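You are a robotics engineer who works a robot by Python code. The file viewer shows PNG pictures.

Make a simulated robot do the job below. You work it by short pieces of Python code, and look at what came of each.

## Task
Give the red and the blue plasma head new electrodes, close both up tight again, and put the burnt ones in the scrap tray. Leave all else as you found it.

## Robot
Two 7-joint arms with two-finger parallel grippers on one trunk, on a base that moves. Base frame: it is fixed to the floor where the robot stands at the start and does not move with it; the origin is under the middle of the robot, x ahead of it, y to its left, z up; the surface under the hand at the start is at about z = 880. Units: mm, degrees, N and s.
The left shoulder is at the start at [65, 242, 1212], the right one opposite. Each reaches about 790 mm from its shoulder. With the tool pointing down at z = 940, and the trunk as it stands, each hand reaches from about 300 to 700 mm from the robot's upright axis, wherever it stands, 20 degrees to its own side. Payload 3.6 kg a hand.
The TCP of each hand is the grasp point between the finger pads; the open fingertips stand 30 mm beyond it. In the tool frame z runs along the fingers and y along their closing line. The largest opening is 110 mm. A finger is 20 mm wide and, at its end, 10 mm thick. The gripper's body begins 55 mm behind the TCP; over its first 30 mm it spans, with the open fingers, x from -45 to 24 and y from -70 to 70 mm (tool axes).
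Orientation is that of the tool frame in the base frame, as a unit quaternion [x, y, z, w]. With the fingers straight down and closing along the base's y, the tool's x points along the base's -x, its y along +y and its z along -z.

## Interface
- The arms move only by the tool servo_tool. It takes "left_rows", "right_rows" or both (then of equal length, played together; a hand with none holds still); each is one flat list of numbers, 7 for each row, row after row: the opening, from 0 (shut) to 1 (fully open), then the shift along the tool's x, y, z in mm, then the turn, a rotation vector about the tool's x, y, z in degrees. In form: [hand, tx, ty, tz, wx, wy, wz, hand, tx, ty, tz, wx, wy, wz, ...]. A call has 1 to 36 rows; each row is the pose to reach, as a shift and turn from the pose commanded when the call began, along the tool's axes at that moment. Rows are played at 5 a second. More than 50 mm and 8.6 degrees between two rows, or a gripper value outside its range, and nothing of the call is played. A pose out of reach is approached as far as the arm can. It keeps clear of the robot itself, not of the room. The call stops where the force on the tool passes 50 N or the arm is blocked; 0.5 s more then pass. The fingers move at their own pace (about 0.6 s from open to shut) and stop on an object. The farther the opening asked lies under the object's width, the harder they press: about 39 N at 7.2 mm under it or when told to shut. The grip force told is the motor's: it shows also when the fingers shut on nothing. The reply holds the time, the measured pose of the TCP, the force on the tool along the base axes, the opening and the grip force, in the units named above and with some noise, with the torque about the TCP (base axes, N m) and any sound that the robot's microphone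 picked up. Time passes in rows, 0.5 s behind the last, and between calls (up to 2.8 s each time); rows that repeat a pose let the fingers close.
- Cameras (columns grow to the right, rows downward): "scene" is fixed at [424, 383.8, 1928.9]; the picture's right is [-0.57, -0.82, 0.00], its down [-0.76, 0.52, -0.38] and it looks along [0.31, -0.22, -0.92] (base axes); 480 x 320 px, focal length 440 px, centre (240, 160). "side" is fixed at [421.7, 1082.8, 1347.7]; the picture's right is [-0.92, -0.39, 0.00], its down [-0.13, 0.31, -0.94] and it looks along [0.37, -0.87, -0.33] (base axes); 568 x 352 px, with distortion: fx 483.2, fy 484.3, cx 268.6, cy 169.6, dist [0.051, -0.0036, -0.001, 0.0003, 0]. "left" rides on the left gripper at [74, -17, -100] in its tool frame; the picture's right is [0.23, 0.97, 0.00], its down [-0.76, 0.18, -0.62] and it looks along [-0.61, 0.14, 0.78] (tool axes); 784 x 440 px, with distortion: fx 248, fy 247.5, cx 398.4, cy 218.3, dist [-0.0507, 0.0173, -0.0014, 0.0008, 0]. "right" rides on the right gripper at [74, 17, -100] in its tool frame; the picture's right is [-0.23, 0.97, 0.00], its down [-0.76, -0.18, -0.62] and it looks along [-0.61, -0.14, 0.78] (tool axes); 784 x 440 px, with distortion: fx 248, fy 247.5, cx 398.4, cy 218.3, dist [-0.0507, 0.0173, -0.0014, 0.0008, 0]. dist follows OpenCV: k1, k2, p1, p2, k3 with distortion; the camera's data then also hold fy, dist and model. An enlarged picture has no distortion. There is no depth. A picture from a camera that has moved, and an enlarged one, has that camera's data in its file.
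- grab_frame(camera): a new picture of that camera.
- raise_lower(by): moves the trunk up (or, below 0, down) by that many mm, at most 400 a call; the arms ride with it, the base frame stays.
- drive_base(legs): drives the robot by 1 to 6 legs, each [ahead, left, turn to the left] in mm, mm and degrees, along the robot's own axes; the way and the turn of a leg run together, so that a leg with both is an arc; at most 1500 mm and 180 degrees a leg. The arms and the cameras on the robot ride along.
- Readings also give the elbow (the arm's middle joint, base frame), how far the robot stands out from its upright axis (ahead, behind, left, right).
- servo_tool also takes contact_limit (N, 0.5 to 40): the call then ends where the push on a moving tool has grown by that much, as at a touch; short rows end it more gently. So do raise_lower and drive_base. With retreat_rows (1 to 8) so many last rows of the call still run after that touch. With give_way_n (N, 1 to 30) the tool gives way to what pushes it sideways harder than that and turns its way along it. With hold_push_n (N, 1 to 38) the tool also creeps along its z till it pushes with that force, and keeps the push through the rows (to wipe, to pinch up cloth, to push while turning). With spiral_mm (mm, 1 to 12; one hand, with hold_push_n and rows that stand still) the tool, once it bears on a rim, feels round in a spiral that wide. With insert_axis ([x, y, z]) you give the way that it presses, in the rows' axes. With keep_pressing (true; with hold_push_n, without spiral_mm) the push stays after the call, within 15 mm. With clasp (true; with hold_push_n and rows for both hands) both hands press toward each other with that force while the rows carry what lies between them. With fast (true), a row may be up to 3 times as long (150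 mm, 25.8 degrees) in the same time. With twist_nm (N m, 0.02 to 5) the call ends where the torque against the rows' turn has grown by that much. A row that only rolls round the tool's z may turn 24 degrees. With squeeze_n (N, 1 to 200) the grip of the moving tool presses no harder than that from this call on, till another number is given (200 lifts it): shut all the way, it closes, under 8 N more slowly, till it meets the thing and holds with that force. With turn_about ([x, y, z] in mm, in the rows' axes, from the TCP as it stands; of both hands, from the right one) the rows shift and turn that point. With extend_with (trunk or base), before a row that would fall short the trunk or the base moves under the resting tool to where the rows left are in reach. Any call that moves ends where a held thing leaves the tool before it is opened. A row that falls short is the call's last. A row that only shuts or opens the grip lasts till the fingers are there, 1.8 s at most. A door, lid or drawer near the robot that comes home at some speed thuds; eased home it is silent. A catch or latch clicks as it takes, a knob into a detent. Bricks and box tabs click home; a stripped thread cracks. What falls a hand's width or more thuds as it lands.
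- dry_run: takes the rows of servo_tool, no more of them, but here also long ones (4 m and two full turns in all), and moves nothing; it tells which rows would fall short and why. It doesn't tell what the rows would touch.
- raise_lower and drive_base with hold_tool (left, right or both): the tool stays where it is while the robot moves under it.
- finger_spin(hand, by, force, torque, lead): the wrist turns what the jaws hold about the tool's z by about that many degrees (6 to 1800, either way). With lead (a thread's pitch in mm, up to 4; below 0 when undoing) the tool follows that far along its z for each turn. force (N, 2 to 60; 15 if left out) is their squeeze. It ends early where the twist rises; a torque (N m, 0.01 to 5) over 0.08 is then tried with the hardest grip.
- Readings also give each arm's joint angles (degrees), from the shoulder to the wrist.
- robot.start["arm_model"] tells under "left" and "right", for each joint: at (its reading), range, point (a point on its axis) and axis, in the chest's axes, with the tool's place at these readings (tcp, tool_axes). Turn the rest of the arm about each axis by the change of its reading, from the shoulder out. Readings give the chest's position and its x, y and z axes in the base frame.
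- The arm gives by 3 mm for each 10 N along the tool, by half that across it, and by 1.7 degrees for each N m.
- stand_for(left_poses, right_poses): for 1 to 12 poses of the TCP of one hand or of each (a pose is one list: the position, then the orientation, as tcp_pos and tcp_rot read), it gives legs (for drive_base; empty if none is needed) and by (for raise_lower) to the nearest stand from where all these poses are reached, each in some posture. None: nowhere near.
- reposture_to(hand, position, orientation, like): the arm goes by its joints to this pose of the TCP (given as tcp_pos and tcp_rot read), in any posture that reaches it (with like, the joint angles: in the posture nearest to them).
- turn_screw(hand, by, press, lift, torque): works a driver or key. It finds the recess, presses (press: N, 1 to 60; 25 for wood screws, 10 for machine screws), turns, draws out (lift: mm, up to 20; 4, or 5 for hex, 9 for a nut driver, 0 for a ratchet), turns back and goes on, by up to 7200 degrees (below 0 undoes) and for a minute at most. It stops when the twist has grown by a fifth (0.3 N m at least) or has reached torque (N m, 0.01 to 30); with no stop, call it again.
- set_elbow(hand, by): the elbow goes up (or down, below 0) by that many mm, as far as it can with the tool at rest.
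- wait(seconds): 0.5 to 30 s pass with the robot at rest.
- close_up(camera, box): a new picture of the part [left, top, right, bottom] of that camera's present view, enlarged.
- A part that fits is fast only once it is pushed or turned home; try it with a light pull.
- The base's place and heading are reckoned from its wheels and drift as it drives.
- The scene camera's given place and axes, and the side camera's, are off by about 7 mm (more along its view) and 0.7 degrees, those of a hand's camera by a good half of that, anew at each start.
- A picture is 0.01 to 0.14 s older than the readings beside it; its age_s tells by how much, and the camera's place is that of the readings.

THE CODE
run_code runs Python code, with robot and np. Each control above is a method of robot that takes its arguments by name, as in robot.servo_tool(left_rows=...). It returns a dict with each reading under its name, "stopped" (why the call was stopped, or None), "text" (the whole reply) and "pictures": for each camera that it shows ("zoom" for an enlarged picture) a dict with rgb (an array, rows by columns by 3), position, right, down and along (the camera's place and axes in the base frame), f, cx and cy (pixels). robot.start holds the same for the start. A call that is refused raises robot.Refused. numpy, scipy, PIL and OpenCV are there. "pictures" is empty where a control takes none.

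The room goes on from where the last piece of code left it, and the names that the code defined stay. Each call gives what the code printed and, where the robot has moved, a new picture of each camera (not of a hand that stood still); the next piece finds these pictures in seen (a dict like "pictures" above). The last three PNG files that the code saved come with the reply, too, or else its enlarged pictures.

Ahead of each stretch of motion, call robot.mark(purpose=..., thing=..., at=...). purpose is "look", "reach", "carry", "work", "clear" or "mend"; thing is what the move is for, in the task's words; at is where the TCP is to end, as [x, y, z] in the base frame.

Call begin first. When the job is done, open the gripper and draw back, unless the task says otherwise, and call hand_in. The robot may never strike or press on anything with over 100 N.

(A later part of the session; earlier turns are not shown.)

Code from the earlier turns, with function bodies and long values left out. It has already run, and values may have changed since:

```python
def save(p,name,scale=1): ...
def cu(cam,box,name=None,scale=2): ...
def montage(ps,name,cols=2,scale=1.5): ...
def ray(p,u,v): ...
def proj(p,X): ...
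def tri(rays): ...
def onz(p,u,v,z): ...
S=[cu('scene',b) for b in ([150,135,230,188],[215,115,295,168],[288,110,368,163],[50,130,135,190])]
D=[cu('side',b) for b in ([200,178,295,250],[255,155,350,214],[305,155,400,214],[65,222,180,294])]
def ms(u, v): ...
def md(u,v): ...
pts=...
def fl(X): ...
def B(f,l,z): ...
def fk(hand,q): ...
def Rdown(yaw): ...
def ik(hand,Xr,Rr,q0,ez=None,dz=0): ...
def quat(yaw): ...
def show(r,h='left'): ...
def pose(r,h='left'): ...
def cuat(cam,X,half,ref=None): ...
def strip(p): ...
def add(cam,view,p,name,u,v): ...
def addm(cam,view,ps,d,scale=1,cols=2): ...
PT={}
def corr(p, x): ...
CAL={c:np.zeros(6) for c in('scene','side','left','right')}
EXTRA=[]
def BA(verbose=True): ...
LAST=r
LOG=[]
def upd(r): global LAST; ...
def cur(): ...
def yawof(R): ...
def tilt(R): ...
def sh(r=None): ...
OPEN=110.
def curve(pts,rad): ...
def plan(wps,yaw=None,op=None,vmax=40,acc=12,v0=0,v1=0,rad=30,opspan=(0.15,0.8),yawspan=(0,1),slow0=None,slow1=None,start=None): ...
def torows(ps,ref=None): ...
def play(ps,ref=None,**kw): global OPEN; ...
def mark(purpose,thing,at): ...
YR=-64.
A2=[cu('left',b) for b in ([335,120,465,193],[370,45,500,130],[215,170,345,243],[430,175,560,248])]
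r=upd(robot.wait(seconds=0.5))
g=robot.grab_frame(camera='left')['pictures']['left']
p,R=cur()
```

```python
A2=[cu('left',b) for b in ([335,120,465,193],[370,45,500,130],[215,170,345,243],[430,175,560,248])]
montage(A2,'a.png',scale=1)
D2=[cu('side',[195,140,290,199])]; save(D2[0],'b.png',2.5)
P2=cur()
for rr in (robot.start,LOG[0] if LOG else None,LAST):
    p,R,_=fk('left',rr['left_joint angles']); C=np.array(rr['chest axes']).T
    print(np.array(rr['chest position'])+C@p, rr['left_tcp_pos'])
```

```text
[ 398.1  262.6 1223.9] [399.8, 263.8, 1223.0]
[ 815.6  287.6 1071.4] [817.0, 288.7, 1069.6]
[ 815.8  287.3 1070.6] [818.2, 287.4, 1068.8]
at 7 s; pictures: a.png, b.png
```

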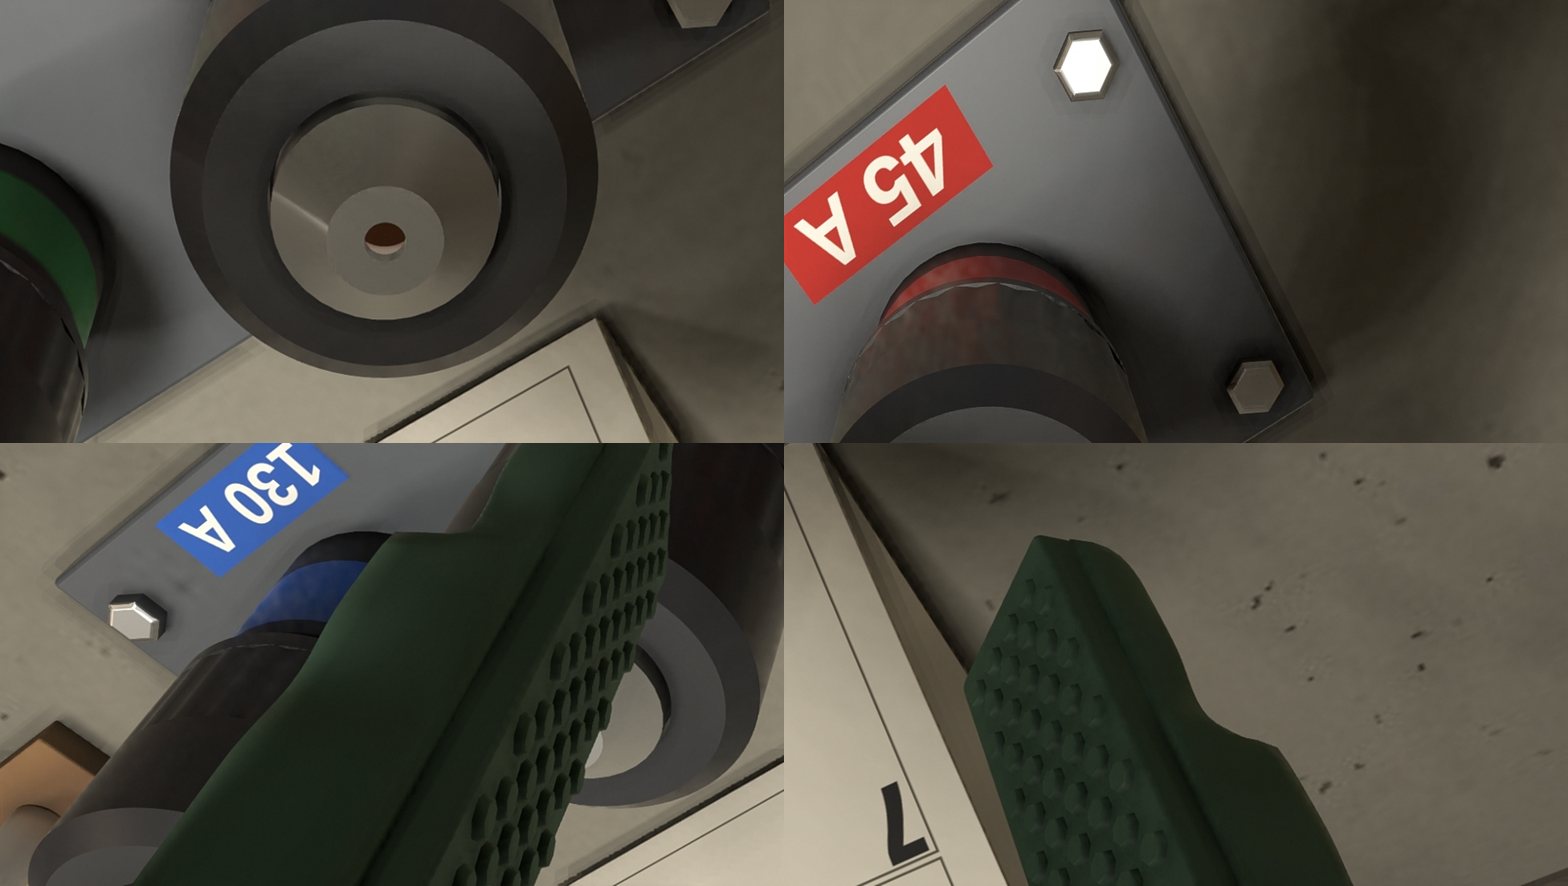

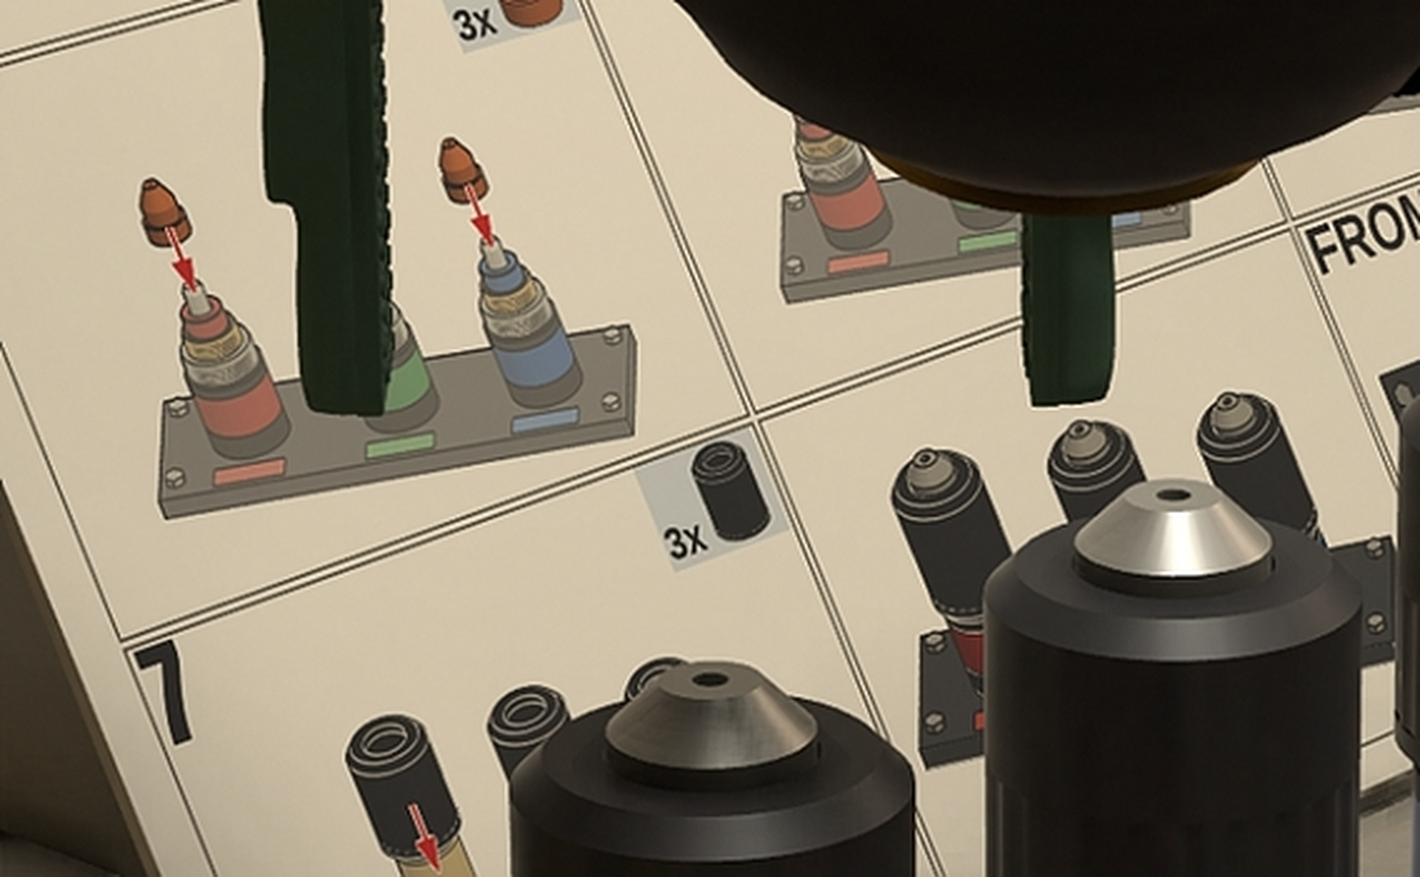

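```python
fa=cu('left',[220,135,350,215]); fb=cu('left',[450,180,580,260]); fc=cu('left',[262,130,392,203])
save(fc,'a.png',1.5)
def intr(p): return dict(f=p['f'],cx=p['cx'],cy=p['cy'])
# nominal camera in tool frame
NR=np.array([0.2275,0.9738,0]); NA=np.array([-0.608,0.142,0.781]); NA/=np.linalg.norm(NA); NR=NR-NA*(NR@NA); NR/=np.linalg.norm(NR); ND=np.cross(NA,NR)
NP=np.array([74,-17.5,-100.]); print(NR.tolist(),ND.tolist())
def toolcam(p,x=np.zeros(6)): return corr(dict(position=NP,right=NR,down=ND,along=NA,**intr(p)),x)
for nm,p,u,v,op in [('-y +x',fa,525/1.1,132/1.1,-110),('-y -x',fa,531/1.1,316/1.1,-110),('+y +x',fb,(1166-862)/1.1,88/1.1,110),('+y -x',fb,(1082-862)/1.1,237/1.1,110),('+y +x',A2[3],1038-784,537-443,81.9),('+y -x',A2[3],965-784,688-443,81.9)]:
    print(nm,op/2,onz(toolcam(p),u,v,30))
```

```text
[0.22747057649410282, 0.9737849535875509, 3.15583853806718e-05] [-0.7606018151859462, 0.1776924552832232, -0.6244279542679552]
-y +x -55.0 [  4.  -58.5  30. ]
-y -x -55.0 [-16.5 -58.2  30. ]
+y +x 55.0 [ 5.4 60.7 30. ]
+y -x 55.0 [-15.1  60.8  30. ]
+y +x 40.95 [ 5.  45.8 30. ]
+y -x 40.95 [-15.5  46.   30. ]
at 7 s; pictures: a.png
```

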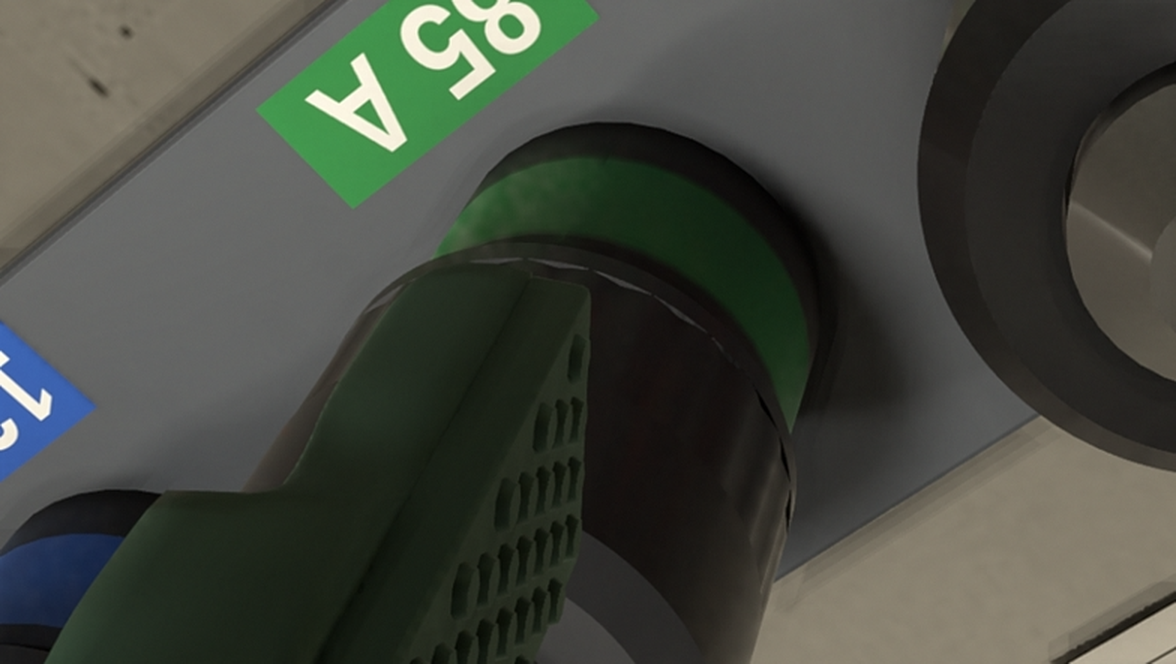

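```python
addm('left','L2',A2,[('red',(385,238.5)),('bLF',(1086,65)),('bLB',(1256,387)),('bRF',(133,621))])
BA()
for nm,p,u,v,op in [('-y +x',fa,525/1.1,132/1.1,-110),('-y -x',fa,531/1.1,316/1.1,-110),('+y +x',fb,(1166-862)/1.1,88/1.1,110),('+y -x',fb,(1082-862)/1.1,237/1.1,110),('+y +x',A2[3],1038-784,537-443,81.9),('+y -x',A2[3],965-784,688-443,81.9)]:
    print(nm,op/2,onz(toolcam(p,CAL['left']),u,v,30),onz(toolcam(p,CAL['left']),u,v,24))
p,R=P2; c=corr(D2[0],CAL['side'])
for z in (20,25,30):
  for x in (10,-10):
    print(z,x,[ (proj(c,p+R@np.array([x,y,z]))+.5)*2.5-.5 for y in (42,-42)])
print((proj(c,PT['red'])+.5)*2.5-.5)
```

```text
bLB [864.1 319.4 897.4] fl [730.  561.9 897.4] +- [1.8 1.9 2.2]
bLF [798.7 339.9 897.4] fl [661.5 562.1 897.4] +- [1.9 2.  2.2]
bRF [714.1  71.8 897.3] fl [660.4 280.9 897.3] +- [1.9 1.8 2.2]
blue [ 760.   104.9 1002.8] fl [ 694.4  326.2 1002.8] +- [1.8 1.8 2.2]
e1 [713.  -12.1 925.7] fl [684.4 200.4 925.7] +- [1.9 1.7 2.2]
e2 [ 679.8 -117.4  925.8] fl [683.9  90.1 925.8] +- [2.  1.7 2.2]
green [ 788.9  195.8 1002.8] fl [ 694.9  421.6 1002.8] +- [1.8 1.8 2.2]
peg [696.2 -64.6 903.8] fl [683.9 145.4 903.8] +- [2.  1.7 2.3]
r1 [705.5  16.4 890.5] fl [668.7 225.5 890.5] +- [1.9 1.8 2.3]
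r2 [735.4   6.9 891.1] fl [700.1 225.2 891.1] +- [1.9 1.8 2.3]
r3 [ 657.  -136.3  890.1] fl [667.8  65.2 890.1] +- [2.1 1.8 2.3]
red [ 817.6  286.8 1002.8] fl [ 695.3  517.  1002.8] +- [1.8 1.9 2.2]
scene [-4.22, 4.56, -0.33, -0.4, -0.34, 0.39]
side [1.7, 0.33, -6.16, 0.21, -0.26, 0.04]
left [-0.64, -1.77, 0.47, 0.28, -0.15, 0.74]
right [0.78, 2.16, -0.03, -0.21, 0.33, -0.19]
rms 0.4579665958487523 []
-y +x -55.0 [  7.3 -58.9  30. ] [ 10.5 -57.   24. ]
-y -x -55.0 [-12.8 -58.8  30. ] [ -8.7 -56.9  24. ]
+y +x 55.0 [ 7.  58.8 30. ] [10.2 55.2 24. ]
+y -x 55.0 [-13.2  58.6  30. ] [-9.1 55.  24. ]
+y +x 40.95 [ 6.8 44.  30. ] [10.  41.1 24. ]
+y -x 40.95 [-13.3  43.9  30. ] [-9.2 41.  24. ]
20 10 [array([370.5, 383.2]), array([1019.9,  371.7])]
20 -10 [array([377.9, 333.8]), array([1014.4,  322.8])]
25 10 [array([371.9, 419.7]), array([1020.1,  408.1])]
25 -10 [array([379.2, 369.7]), array([1014.7,  358.6])]
30 10 [array([373.3, 456. ]), array([1020.4,  444.4])]
30 -10 [array([380.6, 405.4]), array([1014.9,  394.2])]
[709.3 679.7]
at 7 s; pictures: none, as the robot has not moved
```

```python
FO=[(fa,525/1.1,132/1.1,1,-110),(fa,531/1.1,316/1.1,-1,-110),(fb,(1166-862)/1.1,88/1.1,1,110),(fb,(1082-862)/1.1,237/1.1,-1,110),(A2[3],1038-784,537-443,1,81.9),(A2[3],965-784,688-443,-1,81.9),(fc,587/1.5,289/1.5,1,-81.9)]
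ZT=24.
def fingerres(pt,cal):
    e=[]; p,R=P2
    for pic,u,v,sx,op in FO:
        c=corr({**strip(A2[0]),**intr(pic)},cal['left'])
        e+=list((proj(c,p+R@np.array([9.6*sx,np.sign(op)*(abs(op)/2+1.0),ZT]))-[u,v])/4)
    c=corr(strip(D2[0]),cal['side'])
    for y,uv in ((42,(382,414)),(-42,(1031,405))):
        e+=list((proj(c,p+R@np.array([9.6,y,ZT]))-((np.array(uv)+.5)/2.5-.5))/1.0)
    return e
EXTRA.append(fingerres)
BA()
print(np.round(fingerres(PT,CAL),1))
p,R=cur(); print(R.T@(PT['red']-p))
```

```text
bLB [864.9 320.1 898. ] fl [730.6 562.9 898. ] +- [0.5 0.4 0.5]
bLF [799.6 340.7 898.1] fl [662.1 563.  898.1] +- [0.4 0.4 0.5]
bRF [715.2  72.6 897.9] fl [661.3 282.  897.9] +- [0.7 0.5 0.5]
blue [ 761.   105.9 1003.4] fl [ 695.1  327.4 1003.4] +- [0.5 0.4 0.3]
e1 [714.2 -11.3 926.3] fl [685.2 201.6 926.3] +- [0.9 0.6 0.7]
e2 [ 681.  -116.6  926.3] fl [684.9  91.2 926.3] +- [1.1 0.7 0.7]
green [ 789.8  196.8 1003.4] fl [ 695.5  422.8 1003.4] +- [0.4 0.3 0.3]
peg [697.4 -63.8 904.3] fl [684.8 146.5 904.3] +- [1.  0.7 0.7]
r1 [706.6  17.2 891.1] fl [669.5 226.6 891.1] +- [0.9 0.6 0.7]
r2 [736.5   7.7 891.7] fl [700.9 226.4 891.7] +- [0.9 0.6 0.7]
r3 [ 658.3 -135.6  890.6] fl [668.8  66.3 890.6] +- [1.1 0.9 0.8]
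red [ 818.4  287.7 1003.4] fl [ 695.8  518.1 1003.4] +- [0.3 0.3 0.3]
scene [-5.87, 5.57, -0.28, -0.32, -0.32, 0.36]
side [0.6, -0.66, -5.96, 0.18, -0.27, 0.0]
left [0.48, -1.99, 0.05, 0.18, -0.12, 0.72]
right [1.68, 2.22, -0.33, -0.24, 0.41, -0.19]
rms 0.4618674673784244 []
[-0.1  0.4 -0.2  0.3 -0.5 -0.3  0.  -0.3 -0.1 -0.6  0.1 -0.5  0.1  0.  -0.2  0.1 -0.5 -0.7]
[ 0.4  0.4 65.4]
at 7 s; pictures: none, as the robot has not moved
```

```python
def sil(p,u,v,ax,scale=1,cam='side'):
    c=corr(strip(p),CAL[cam]); o,d=ray(c,(u+.5)/scale-.5,(v+.5)/scale-.5)
    n=np.array([ax[0]-o[0],ax[1]-o[1],0]); n/=np.linalg.norm(n); t=((np.array([ax[0],ax[1],0])-o)@n)/(d@n); X=o+t*d
    return np.array([(X-[ax[0],ax[1],0])@np.array([n[1],-n[0],0]),X[2]])
AX={'red':PT['red'][:2].copy(),'blue':PT['blue'][:2].copy()}
for uv in [(293,112),(490,110),(296,285),(491,283),(339,80),(441,80),(311,422),(482,420)]: print(uv,sil(D[0],*uv,AX['red'],1.5))
# plate edge and rack heights
c=corr(strip(D[0]),CAL['side'])
for uv,uv2 in [((145,446),(145,474))]:
    X=onz(c,uv[0]/1.5,uv[1]/1.5,893); print(X,sil(D[0],*uv2,X[:2],1.5))
print(sil(D[2],254,931-526.5,PT['r1'][:2],1.5), sil(D[2],234,862-526.5,PT['e1'][:2],1.5), sil(D[2],278,862-526.5,PT['e1'][:2],1.5), sil(D[2],355,810-526.5,PT['peg'][:2],1.5), sil(D[2],369,810-526.5,PT['peg'][:2],1.5))
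TR=[]
for k in ('tray1','tray2','tray3','tray4','card corner'):
    a,b=pts[k]; i=int(a[0]//720)+2*int(a[1]//480); j=int(b[0]//852)+2*int(b[1]//526.5)
    X,e=tri([ray(corr(strip(S[i]),CAL['scene']),(a[0]%720)/1.5,(a[1]%480)/1.5),ray(corr(strip(D[j]),CAL['side']),(b[0]%852)/1.5,(b[1]%526.5)/1.5)]); print(k,X,fl(X),e); TR.append(X)
```

```text
(293, 112) [-26.3 987.9]
(490, 110) [ 27.  987.2]
(296, 285) [-27.  936.5]
(491, 283) [ 26.8 935.6]
(339, 80) [-13.7 996.9]
(441, 80) [ 13.9 996.3]
(311, 422) [-24.  894.4]
(482, 420) [ 23.9 893.5]
[876.7 327.  893. ] [ -0.4 884.4]
[  0.8 885.1] [ -5.8 893.4] [  6.4 894.1] [ -1.8 892.9] [  2.2 893.2]
tray1 [1048.2  514.7  913.9] [847.7 803.2 913.9] [0.4, 0.4]
tray2 [1008.4  386.5  914. ] [847.8 668.9 914. ] [0.4, 0.4]
tray3 [909.  415.6 914.2] [744.3 667.1 914.2] [0.6, 0.6]
tray4 [948.1 545.5 913.6] [743.  802.8 913.6] [0.1, 0.1]
card corner [898.9 259.9 889.9] [781.  515.5 889.9] [0.3, 0.3]
at 7 s; pictures: none, as the robot has not moved
```

```python
ZTAB=884.5
def at(ax,z): return np.array([ax[0],ax[1],z],float)
g=at(AX['red'],975)
mark('reach','black cap of the red plasma head',g)
ps=plan([g],yaw=YR,op=64,vmax=30,acc=8,opspan=(0.3,1))
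r=play(ps)
```

```text
t 9.5 | stop: None | pos [817.3 287.4 976.7] yaw -63.6 tilt [-0.1, 0.06] F [-0.3, 0.6, 0.1] T [-0.01, 0.0, -0.02] open 64.2 grip 0.0 q [123.0, 95.8, -121.3, 108.0, 117.9, -102.9, 31.0]
    ["left joints allow a turn about the tool's z of: [200.0, -140.0]"]
    rows 7 err [-1.12, -0.35, 1.7]
at 9 s; pictures: scene, left, side
```

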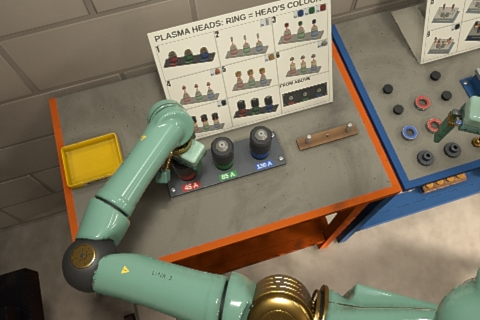

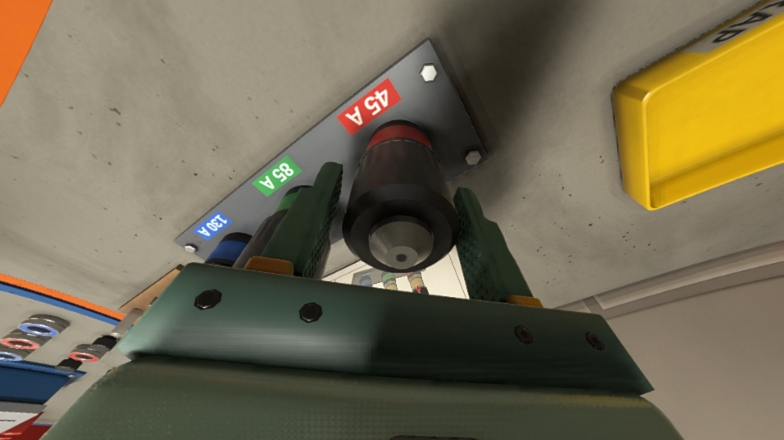

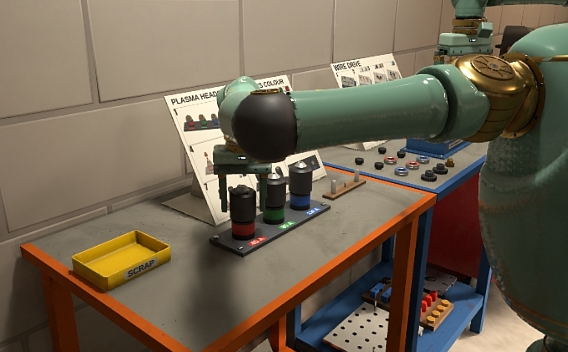

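```python
def grip(op,n=1,**kw):
    global OPEN
    r=upd(robot.servo_tool(left_rows=[op/110,0,0,0,0,0,0]*n,**kw)); OPEN=op; sh(); 
    if 'left_mean force' in r: print('    meanF tool',np.round(cur()[1].T@np.array(r['left_mean force']),2).tolist())
    return r
assert np.linalg.norm(cur()[0]-g)<2.5
r=grip(0,2)
```

```text
t 10.2 | stop: None | pos [818.2 288.5 975.5] yaw -63.6 tilt [0.22, 0.13] F [2.3, 2.4, -0.1] T [0.02, 0.01, -0.04] open 53.3 grip 38.8 q [122.9, 95.8, -121.2, 108.0, 117.8, -103.0, 31.0]
    ["left joints allow a turn about the tool's z of: [200.0, -140.0]"]
    meanF tool [0.39, 1.84, 0.2]
at 10 s; pictures: scene, left, side
```

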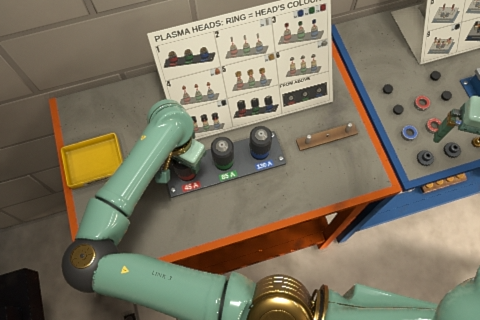

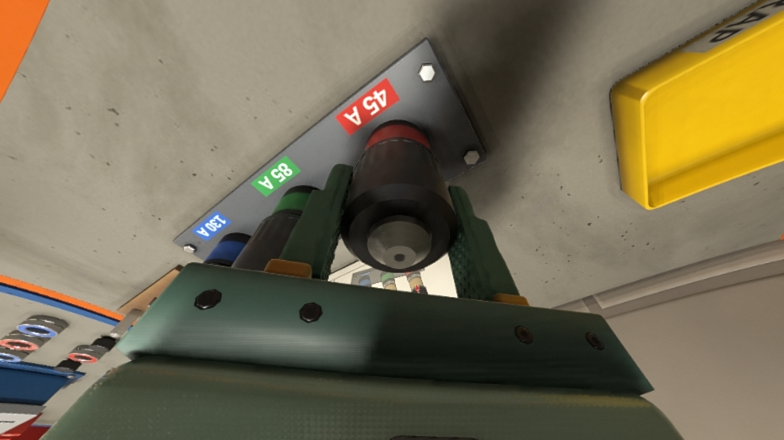

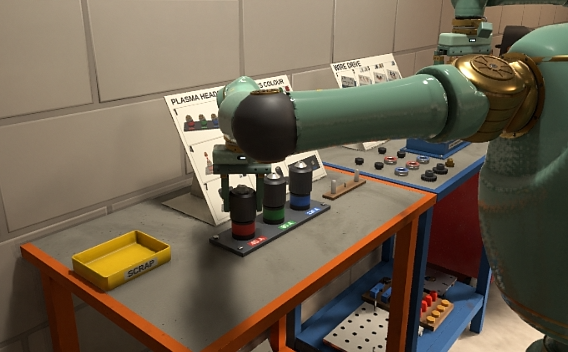

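```python
REF_red_cap=cu('left',[335,115,465,188]); save(REF_red_cap,'a.png',1.5)
def roll(deg,dz=0,step=24,op=None,**kw):
    n=int(np.ceil(abs(deg)/step)); o=(OPEN if op is None else op)/110; rows=[]
    for i in range(1,n+1): rows+=[o,0,0,dz*i/n,0,0,deg*i/n]
    r=upd(robot.servo_tool(left_rows=rows,**kw)); sh(); return r
mark('work','black cap of the red plasma head',cur()[0])
r=roll(-3)
```

```text
t 10.7 | stop: None | pos [818.2 288.5 975.5] yaw -61.7 tilt [0.0, 0.0] F [3.3, 1.4, -1.1] T [-0.03, 0.02, -0.36] open 53.3 grip 39.4 q [122.6, 95.8, -120.9, 108.0, 117.8, -103.0, 33.0]
    ["left joints allow a turn about the tool's z of: [200.0, -140.0]"]
at 11 s; pictures: scene, side, a.png
```

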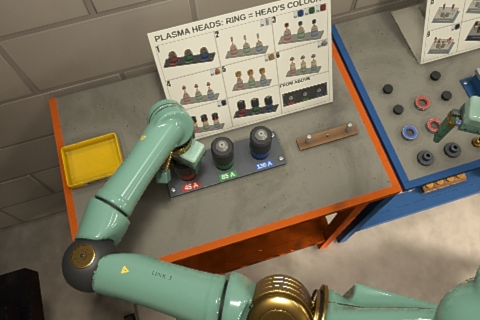

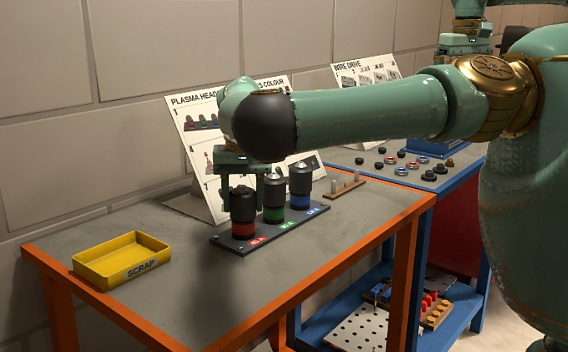

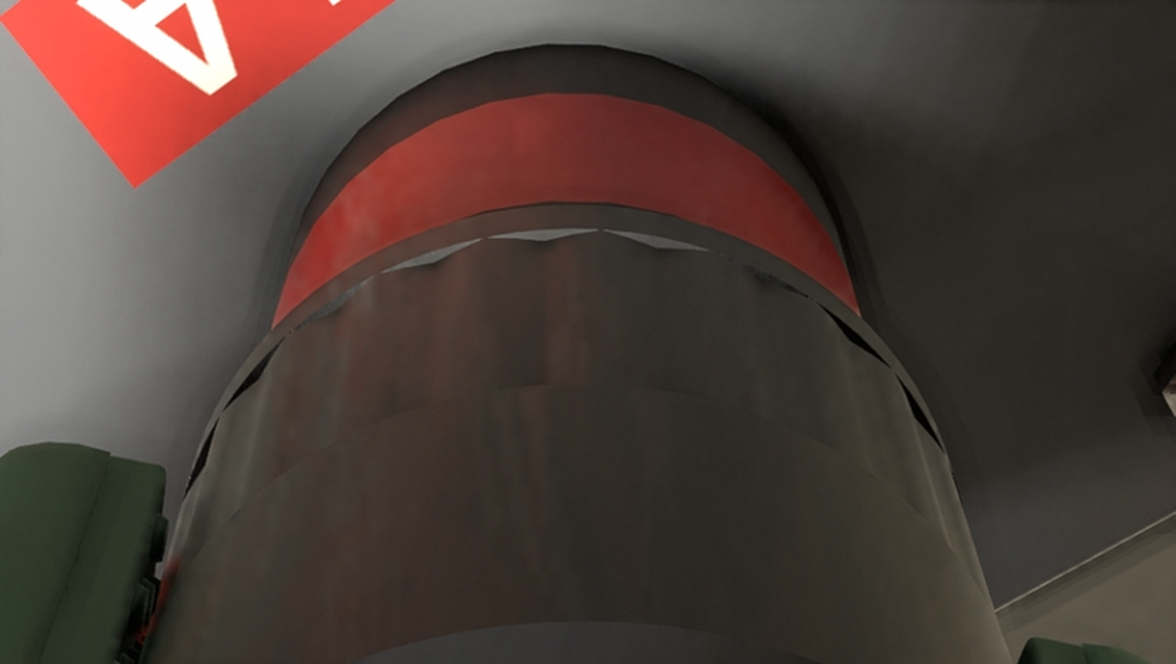

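```python
r=roll(-5)
save(cu('left',[335,115,465,188]),'a.png',1.5)
```

```text
t 11.3 | stop: None | pos [818.2 288.5 975.6] yaw -56.5 tilt [0.16, 0.05] F [2.9, 0.8, 0.5] T [-0.01, 0.02, -0.32] open 53.3 grip 39.2 q [121.8, 95.8, -120.2, 108.0, 117.8, -102.9, 38.2]
    ["left joints allow a turn about the tool's z of: [210.0, -130.0]"]
at 11 s; pictures: scene, left, side, a.png
```

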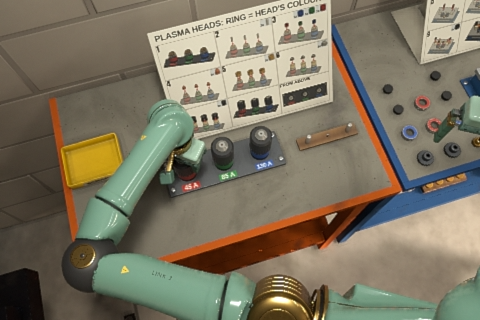

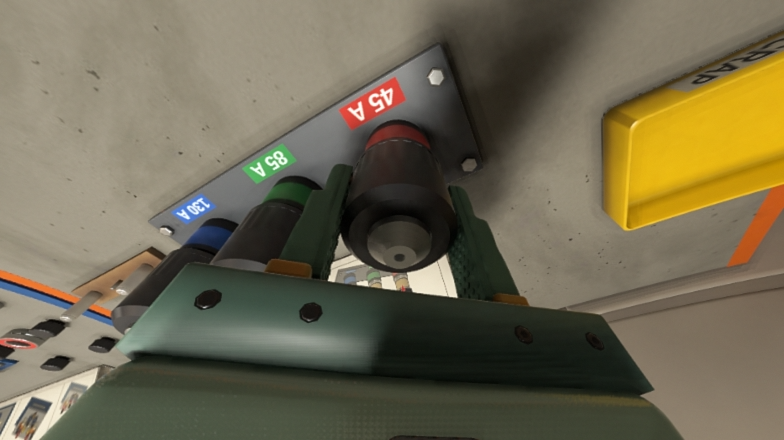

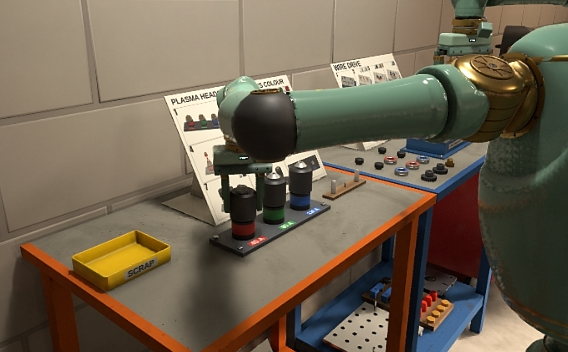

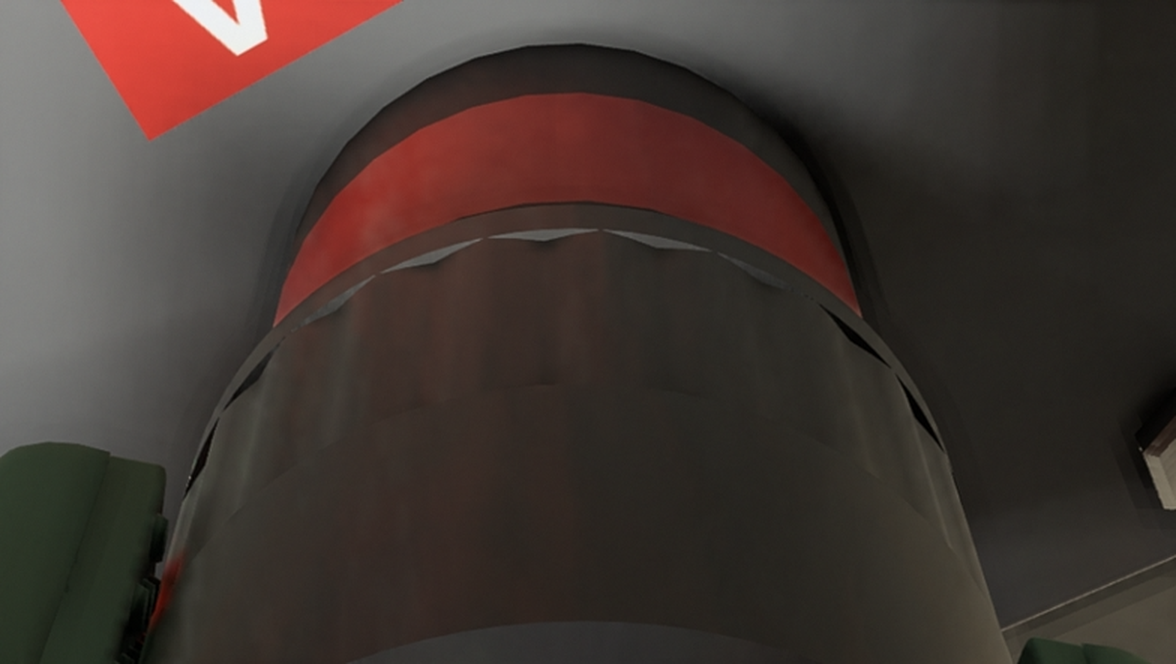

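```python
r=roll(-112,dz=-0.8,step=23)
save(cu('side',[205,165,300,240]),'a.png',2)
```

```text
t 12.6 | stop: None | pos [818.6 286.8 976. ] yaw 56.2 tilt [-0.05, 0.1] F [2.1, -0.4, 1.2] T [-0.01, 0.03, -0.02] open 53.3 grip 38.4 q [108.1, 95.0, -107.7, 107.7, 118.2, -100.9, 149.9]
    ["left joints allow a turn about the tool's z of: [320.0, -20.0]"]
at 13 s; pictures: scene, left, side, a.png
```

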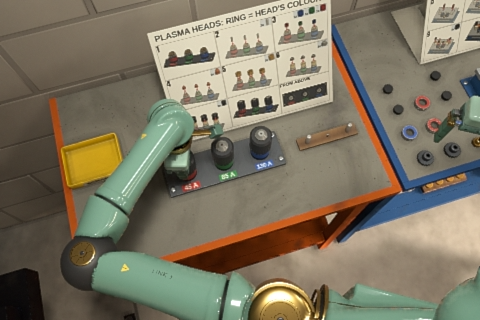

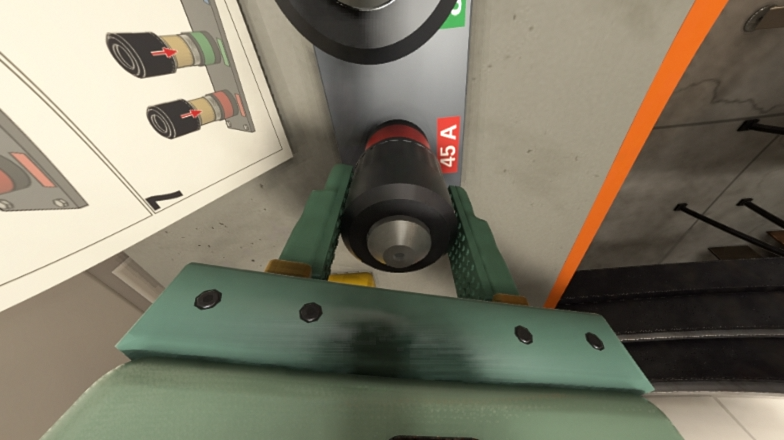

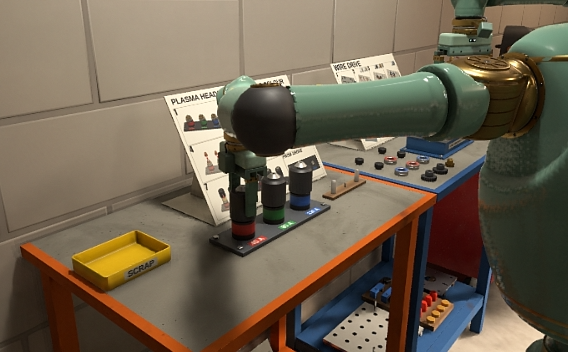

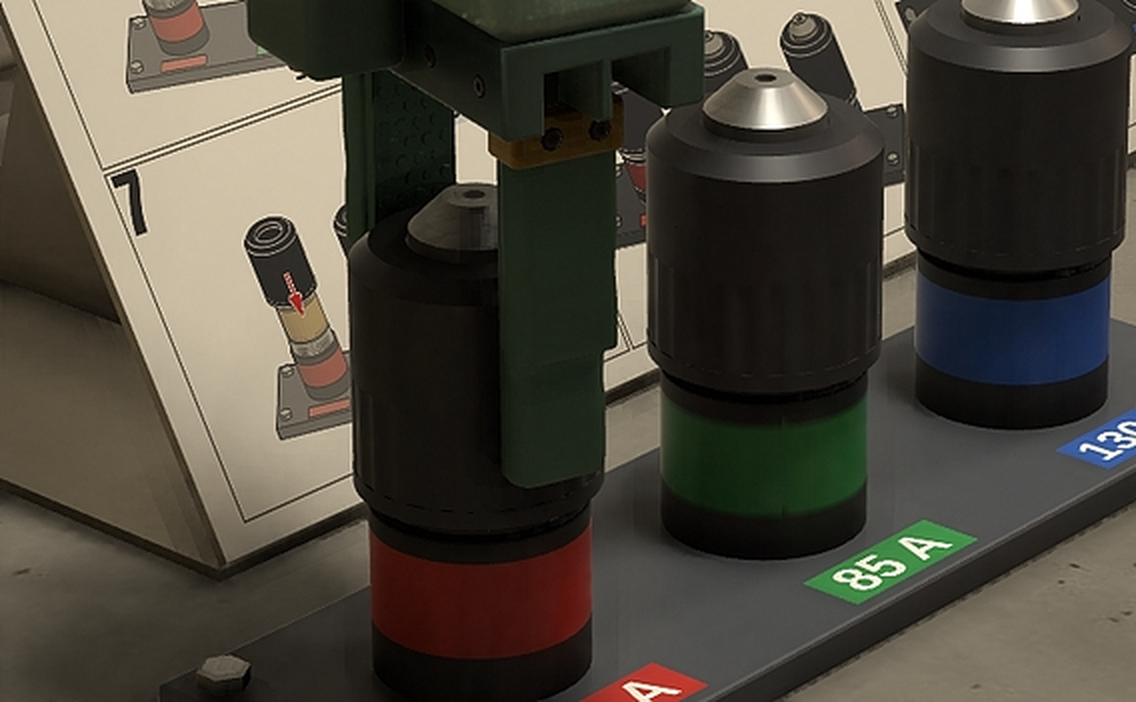

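```python
AX['red']=np.array([818.6,287.7])
r=upd(robot.finger_spin(hand='left',by=-1440,force=15,lead=-2)); sh()
save(cu('side',[205,165,300,240]),'a.png',2)
```

```text
t 79.5 | stop: None | pos [818.6 288.4 980.7] yaw 56.4 tilt [0.01, -0.26] F [-0.1, -0.3, -0.2] T [0.02, 0.01, -0.02] open 68.3 grip 0.0 q [20.3, 102.0, -30.0, 107.8, 120.5, -83.4, 142.3]
    ['fingers rolled: -900.0', 'strokes: 6']
at 80 s; pictures: scene, left, side, a.png
```

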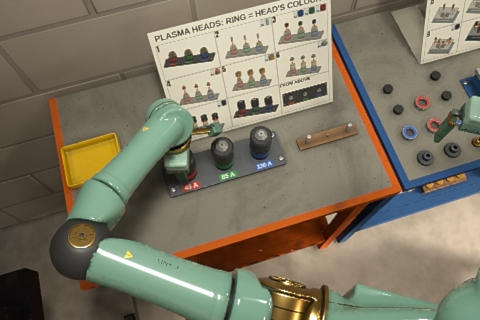

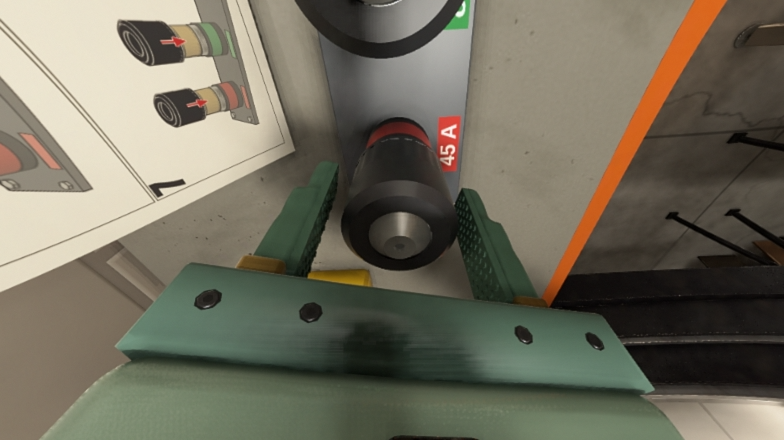

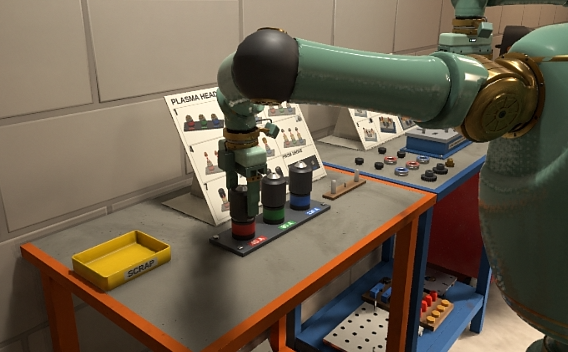

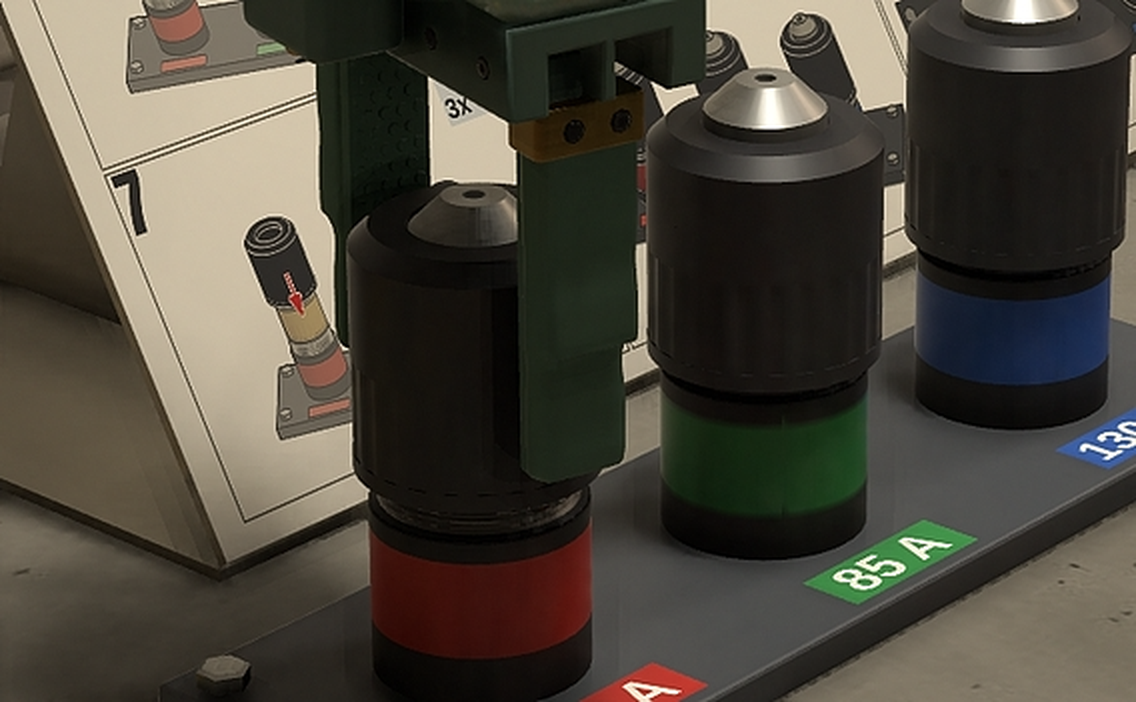

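```python
def stroke_rows(back,fwd,wid,pitch=2.,pull=0.,dxy=(0,0),dz0=0.,openfirst=False,extra=10):
    # back: signed roll with open jaws, fwd: signed roll with shut jaws (negative = undo)
    o=(wid+extra)/110; rows=[]
    if openfirst: rows+=[o,0,0,0,0,0,0]
    n=int(np.ceil(abs(back)/23.9))
    for i in range(1,n+1): rows+=[o,dxy[0]*i/n,dxy[1]*i/n,dz0*i/n,0,0,back*i/n]
    rows+=[0,dxy[0],dxy[1],dz0,0,0,back]
    n=int(np.ceil(abs(fwd)/23.9))
    for i in range(1,n+1): rows+=[0,dxy[0],dxy[1],dz0+pitch*fwd*i/n/360,0,0,back+fwd*i/n]
    if pull: rows+=[0,dxy[0],dxy[1],dz0+pitch*fwd/360-pull,0,0,back+fwd]
    return [float(x) for x in rows]
rows=stroke_rows(286,-286,53.5,pull=1.5)
print(len(rows)//7,robot.dry_run(left_rows=rows)['text'])
```

```text
26 every row is in reach
at 80 s; pictures: scene, side
```

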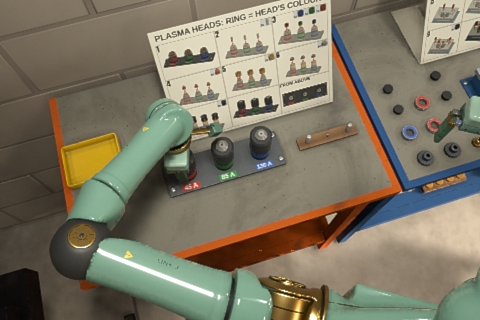

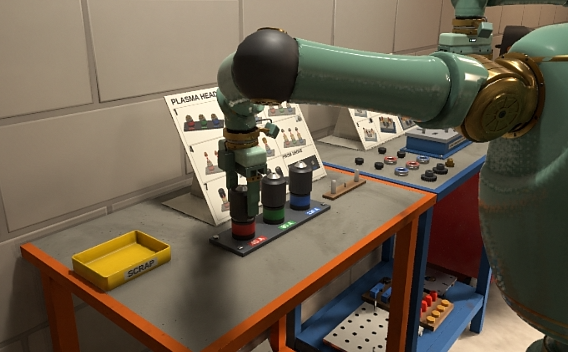

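```python
mark('work','black cap of the red plasma head',cur()[0]+[0,0,3])
try:
    r=upd(robot.servo_tool(left_rows=rows,squeeze_n=25)); OPEN=0; sh()
    save(cu('side',[205,165,300,240]),'a.png',2)
except robot.Refused as e: print('refused',e)
```

```text
t 86.1 | stop: None | pos [817.3 288.4 984. ] yaw 56.5 tilt [0.26, -0.25] F [0.4, -0.1, -0.2] T [-0.03, 0.07, 0.02] open 53.3 grip 23.0 q [20.0, 102.2, -29.7, 108.0, 120.6, -83.5, 142.5]
    ["left joints allow a turn about the tool's z of: [320.0, -80.0]"]
at 86 s; pictures: scene, left, side, a.png
```

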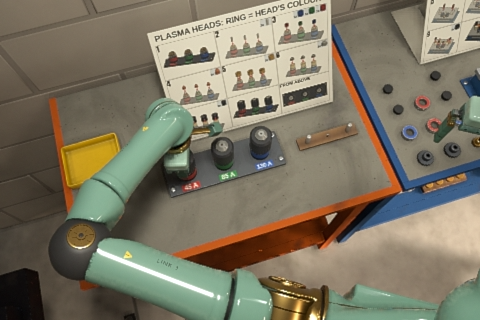

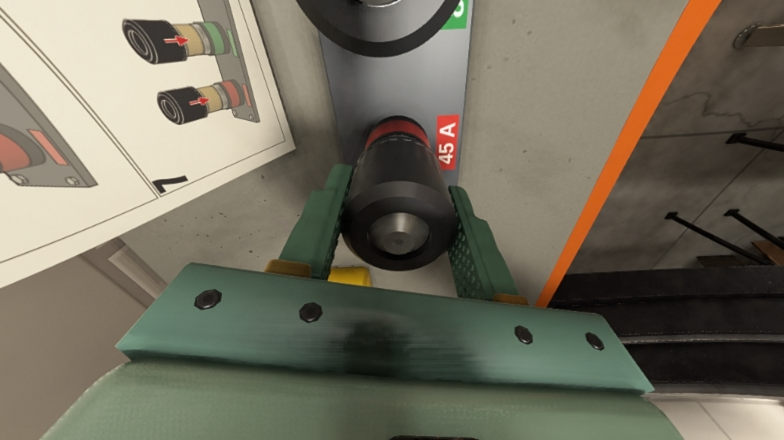

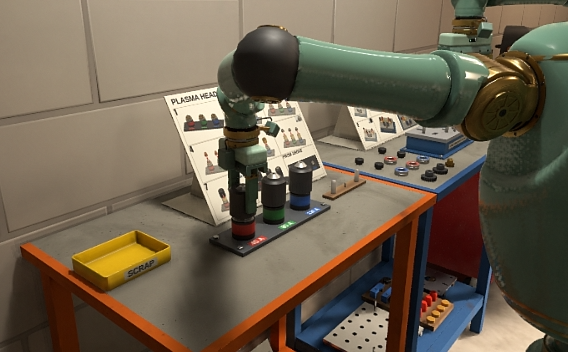

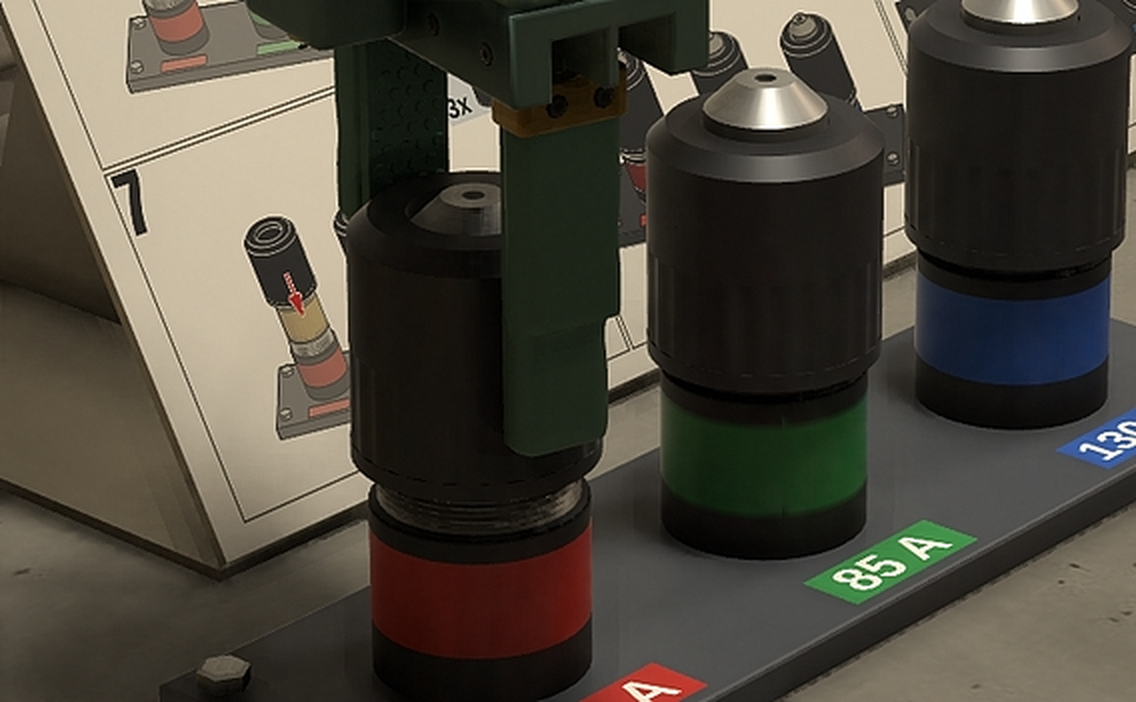

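```python
def spot(f,l): return B(f,l,0)[:2]
SP={'cap':spot(600,700),'shield':spot(670,660),'brass':spot(585,615),'nozzle':spot(600,545),'ring':spot(595,485)}
PARK={}
def down(dist,lim=3,step=3,**kw):
    n=int(np.ceil(dist/step)); rows=[]
    for i in range(1,n+1): rows+=[OPEN/110,0,0,dist*i/n,0,0,0]
    r=upd(robot.servo_tool(left_rows=rows,contact_limit=lim,**kw)); sh(); return r
mark('carry','black cap of the red plasma head',at(SP['cap'],927))
ps=plan([at(AX['red'],990),at(AX['red'],1078),at(SP['cap'],1015),at(SP['cap'],933)],yaw=-4,vmax=40,acc=10,rad=28,yawspan=(0.2,0.9),slow0=(15,10))
r=play(ps)
if r['stopped'] is None: r=down(12)
```

```text
t 90.3 | stop: None | pos [782.8 490.3 933.2] yaw -3.7 tilt [-0.35, -0.1] F [0.4, -0.8, -1.7] T [-0.01, 0.01, -0.01] open 53.3 grip 22.1 q [66.6, 120.4, -93.1, 106.3, 116.3, -67.6, 47.5]
    ["left joints allow a turn about the tool's z of: [230.0, -170.0]"]
    rows 16 err [1.78, 0.39, 0.2]
t 91.8 | stop: stopped in row 4 (left hand): the force on the tool changed by as much as was asked; the commanded pose now lies on the row's line, as far along as the tool got | pos [782.2 490.2 924.6] yaw -3.8 tilt [-0.35, -0.1] F [-0.8, 0.7, -0.3] T [-0.04, 0.01, 0.02] open 53.3 grip 22.7 q [67.4, 119.9, -94.6, 106.1, 115.4, -66.6, 47.3]
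    ["left joints allow a turn about the tool's z of: [230.0, -170.0]", "stopped in row 4 (left hand): the force on the tool changed by as much as was asked; the commanded pose now lies on the row's line, as far along as the tool got"]
at 92 s; pictures: scene, left, side
```

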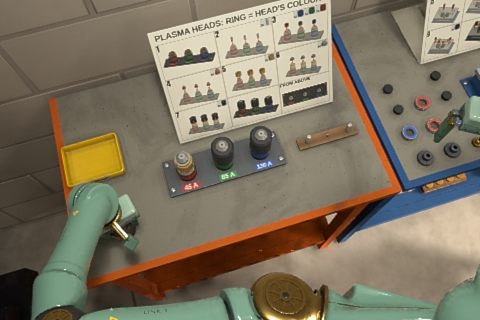

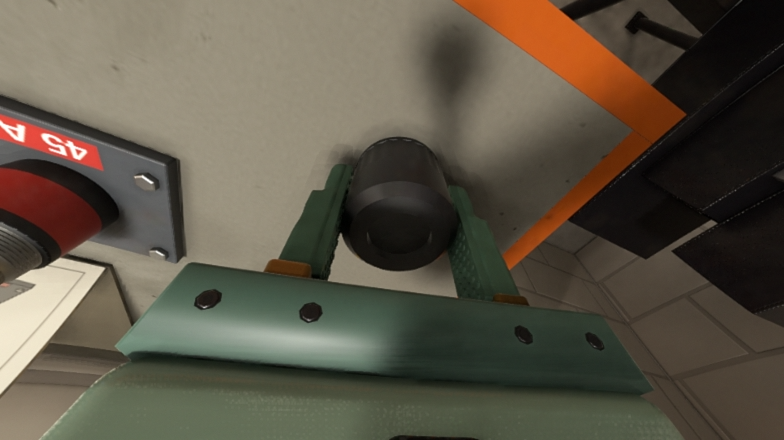

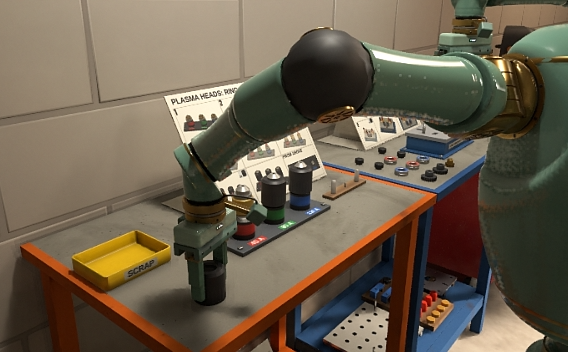

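```python
PARK['cap']=cur(); 
d=cu('side',[195,175,290,245]); save(d,'a.png',2.5); Dr1=d
s=cu('scene',[145,140,225,193]); save(s,'b.png',2.5)
save(cu('left',[335,120,465,200]),'c.png',1)
```

```text
at 92 s; pictures: a.png, b.png, c.png
```

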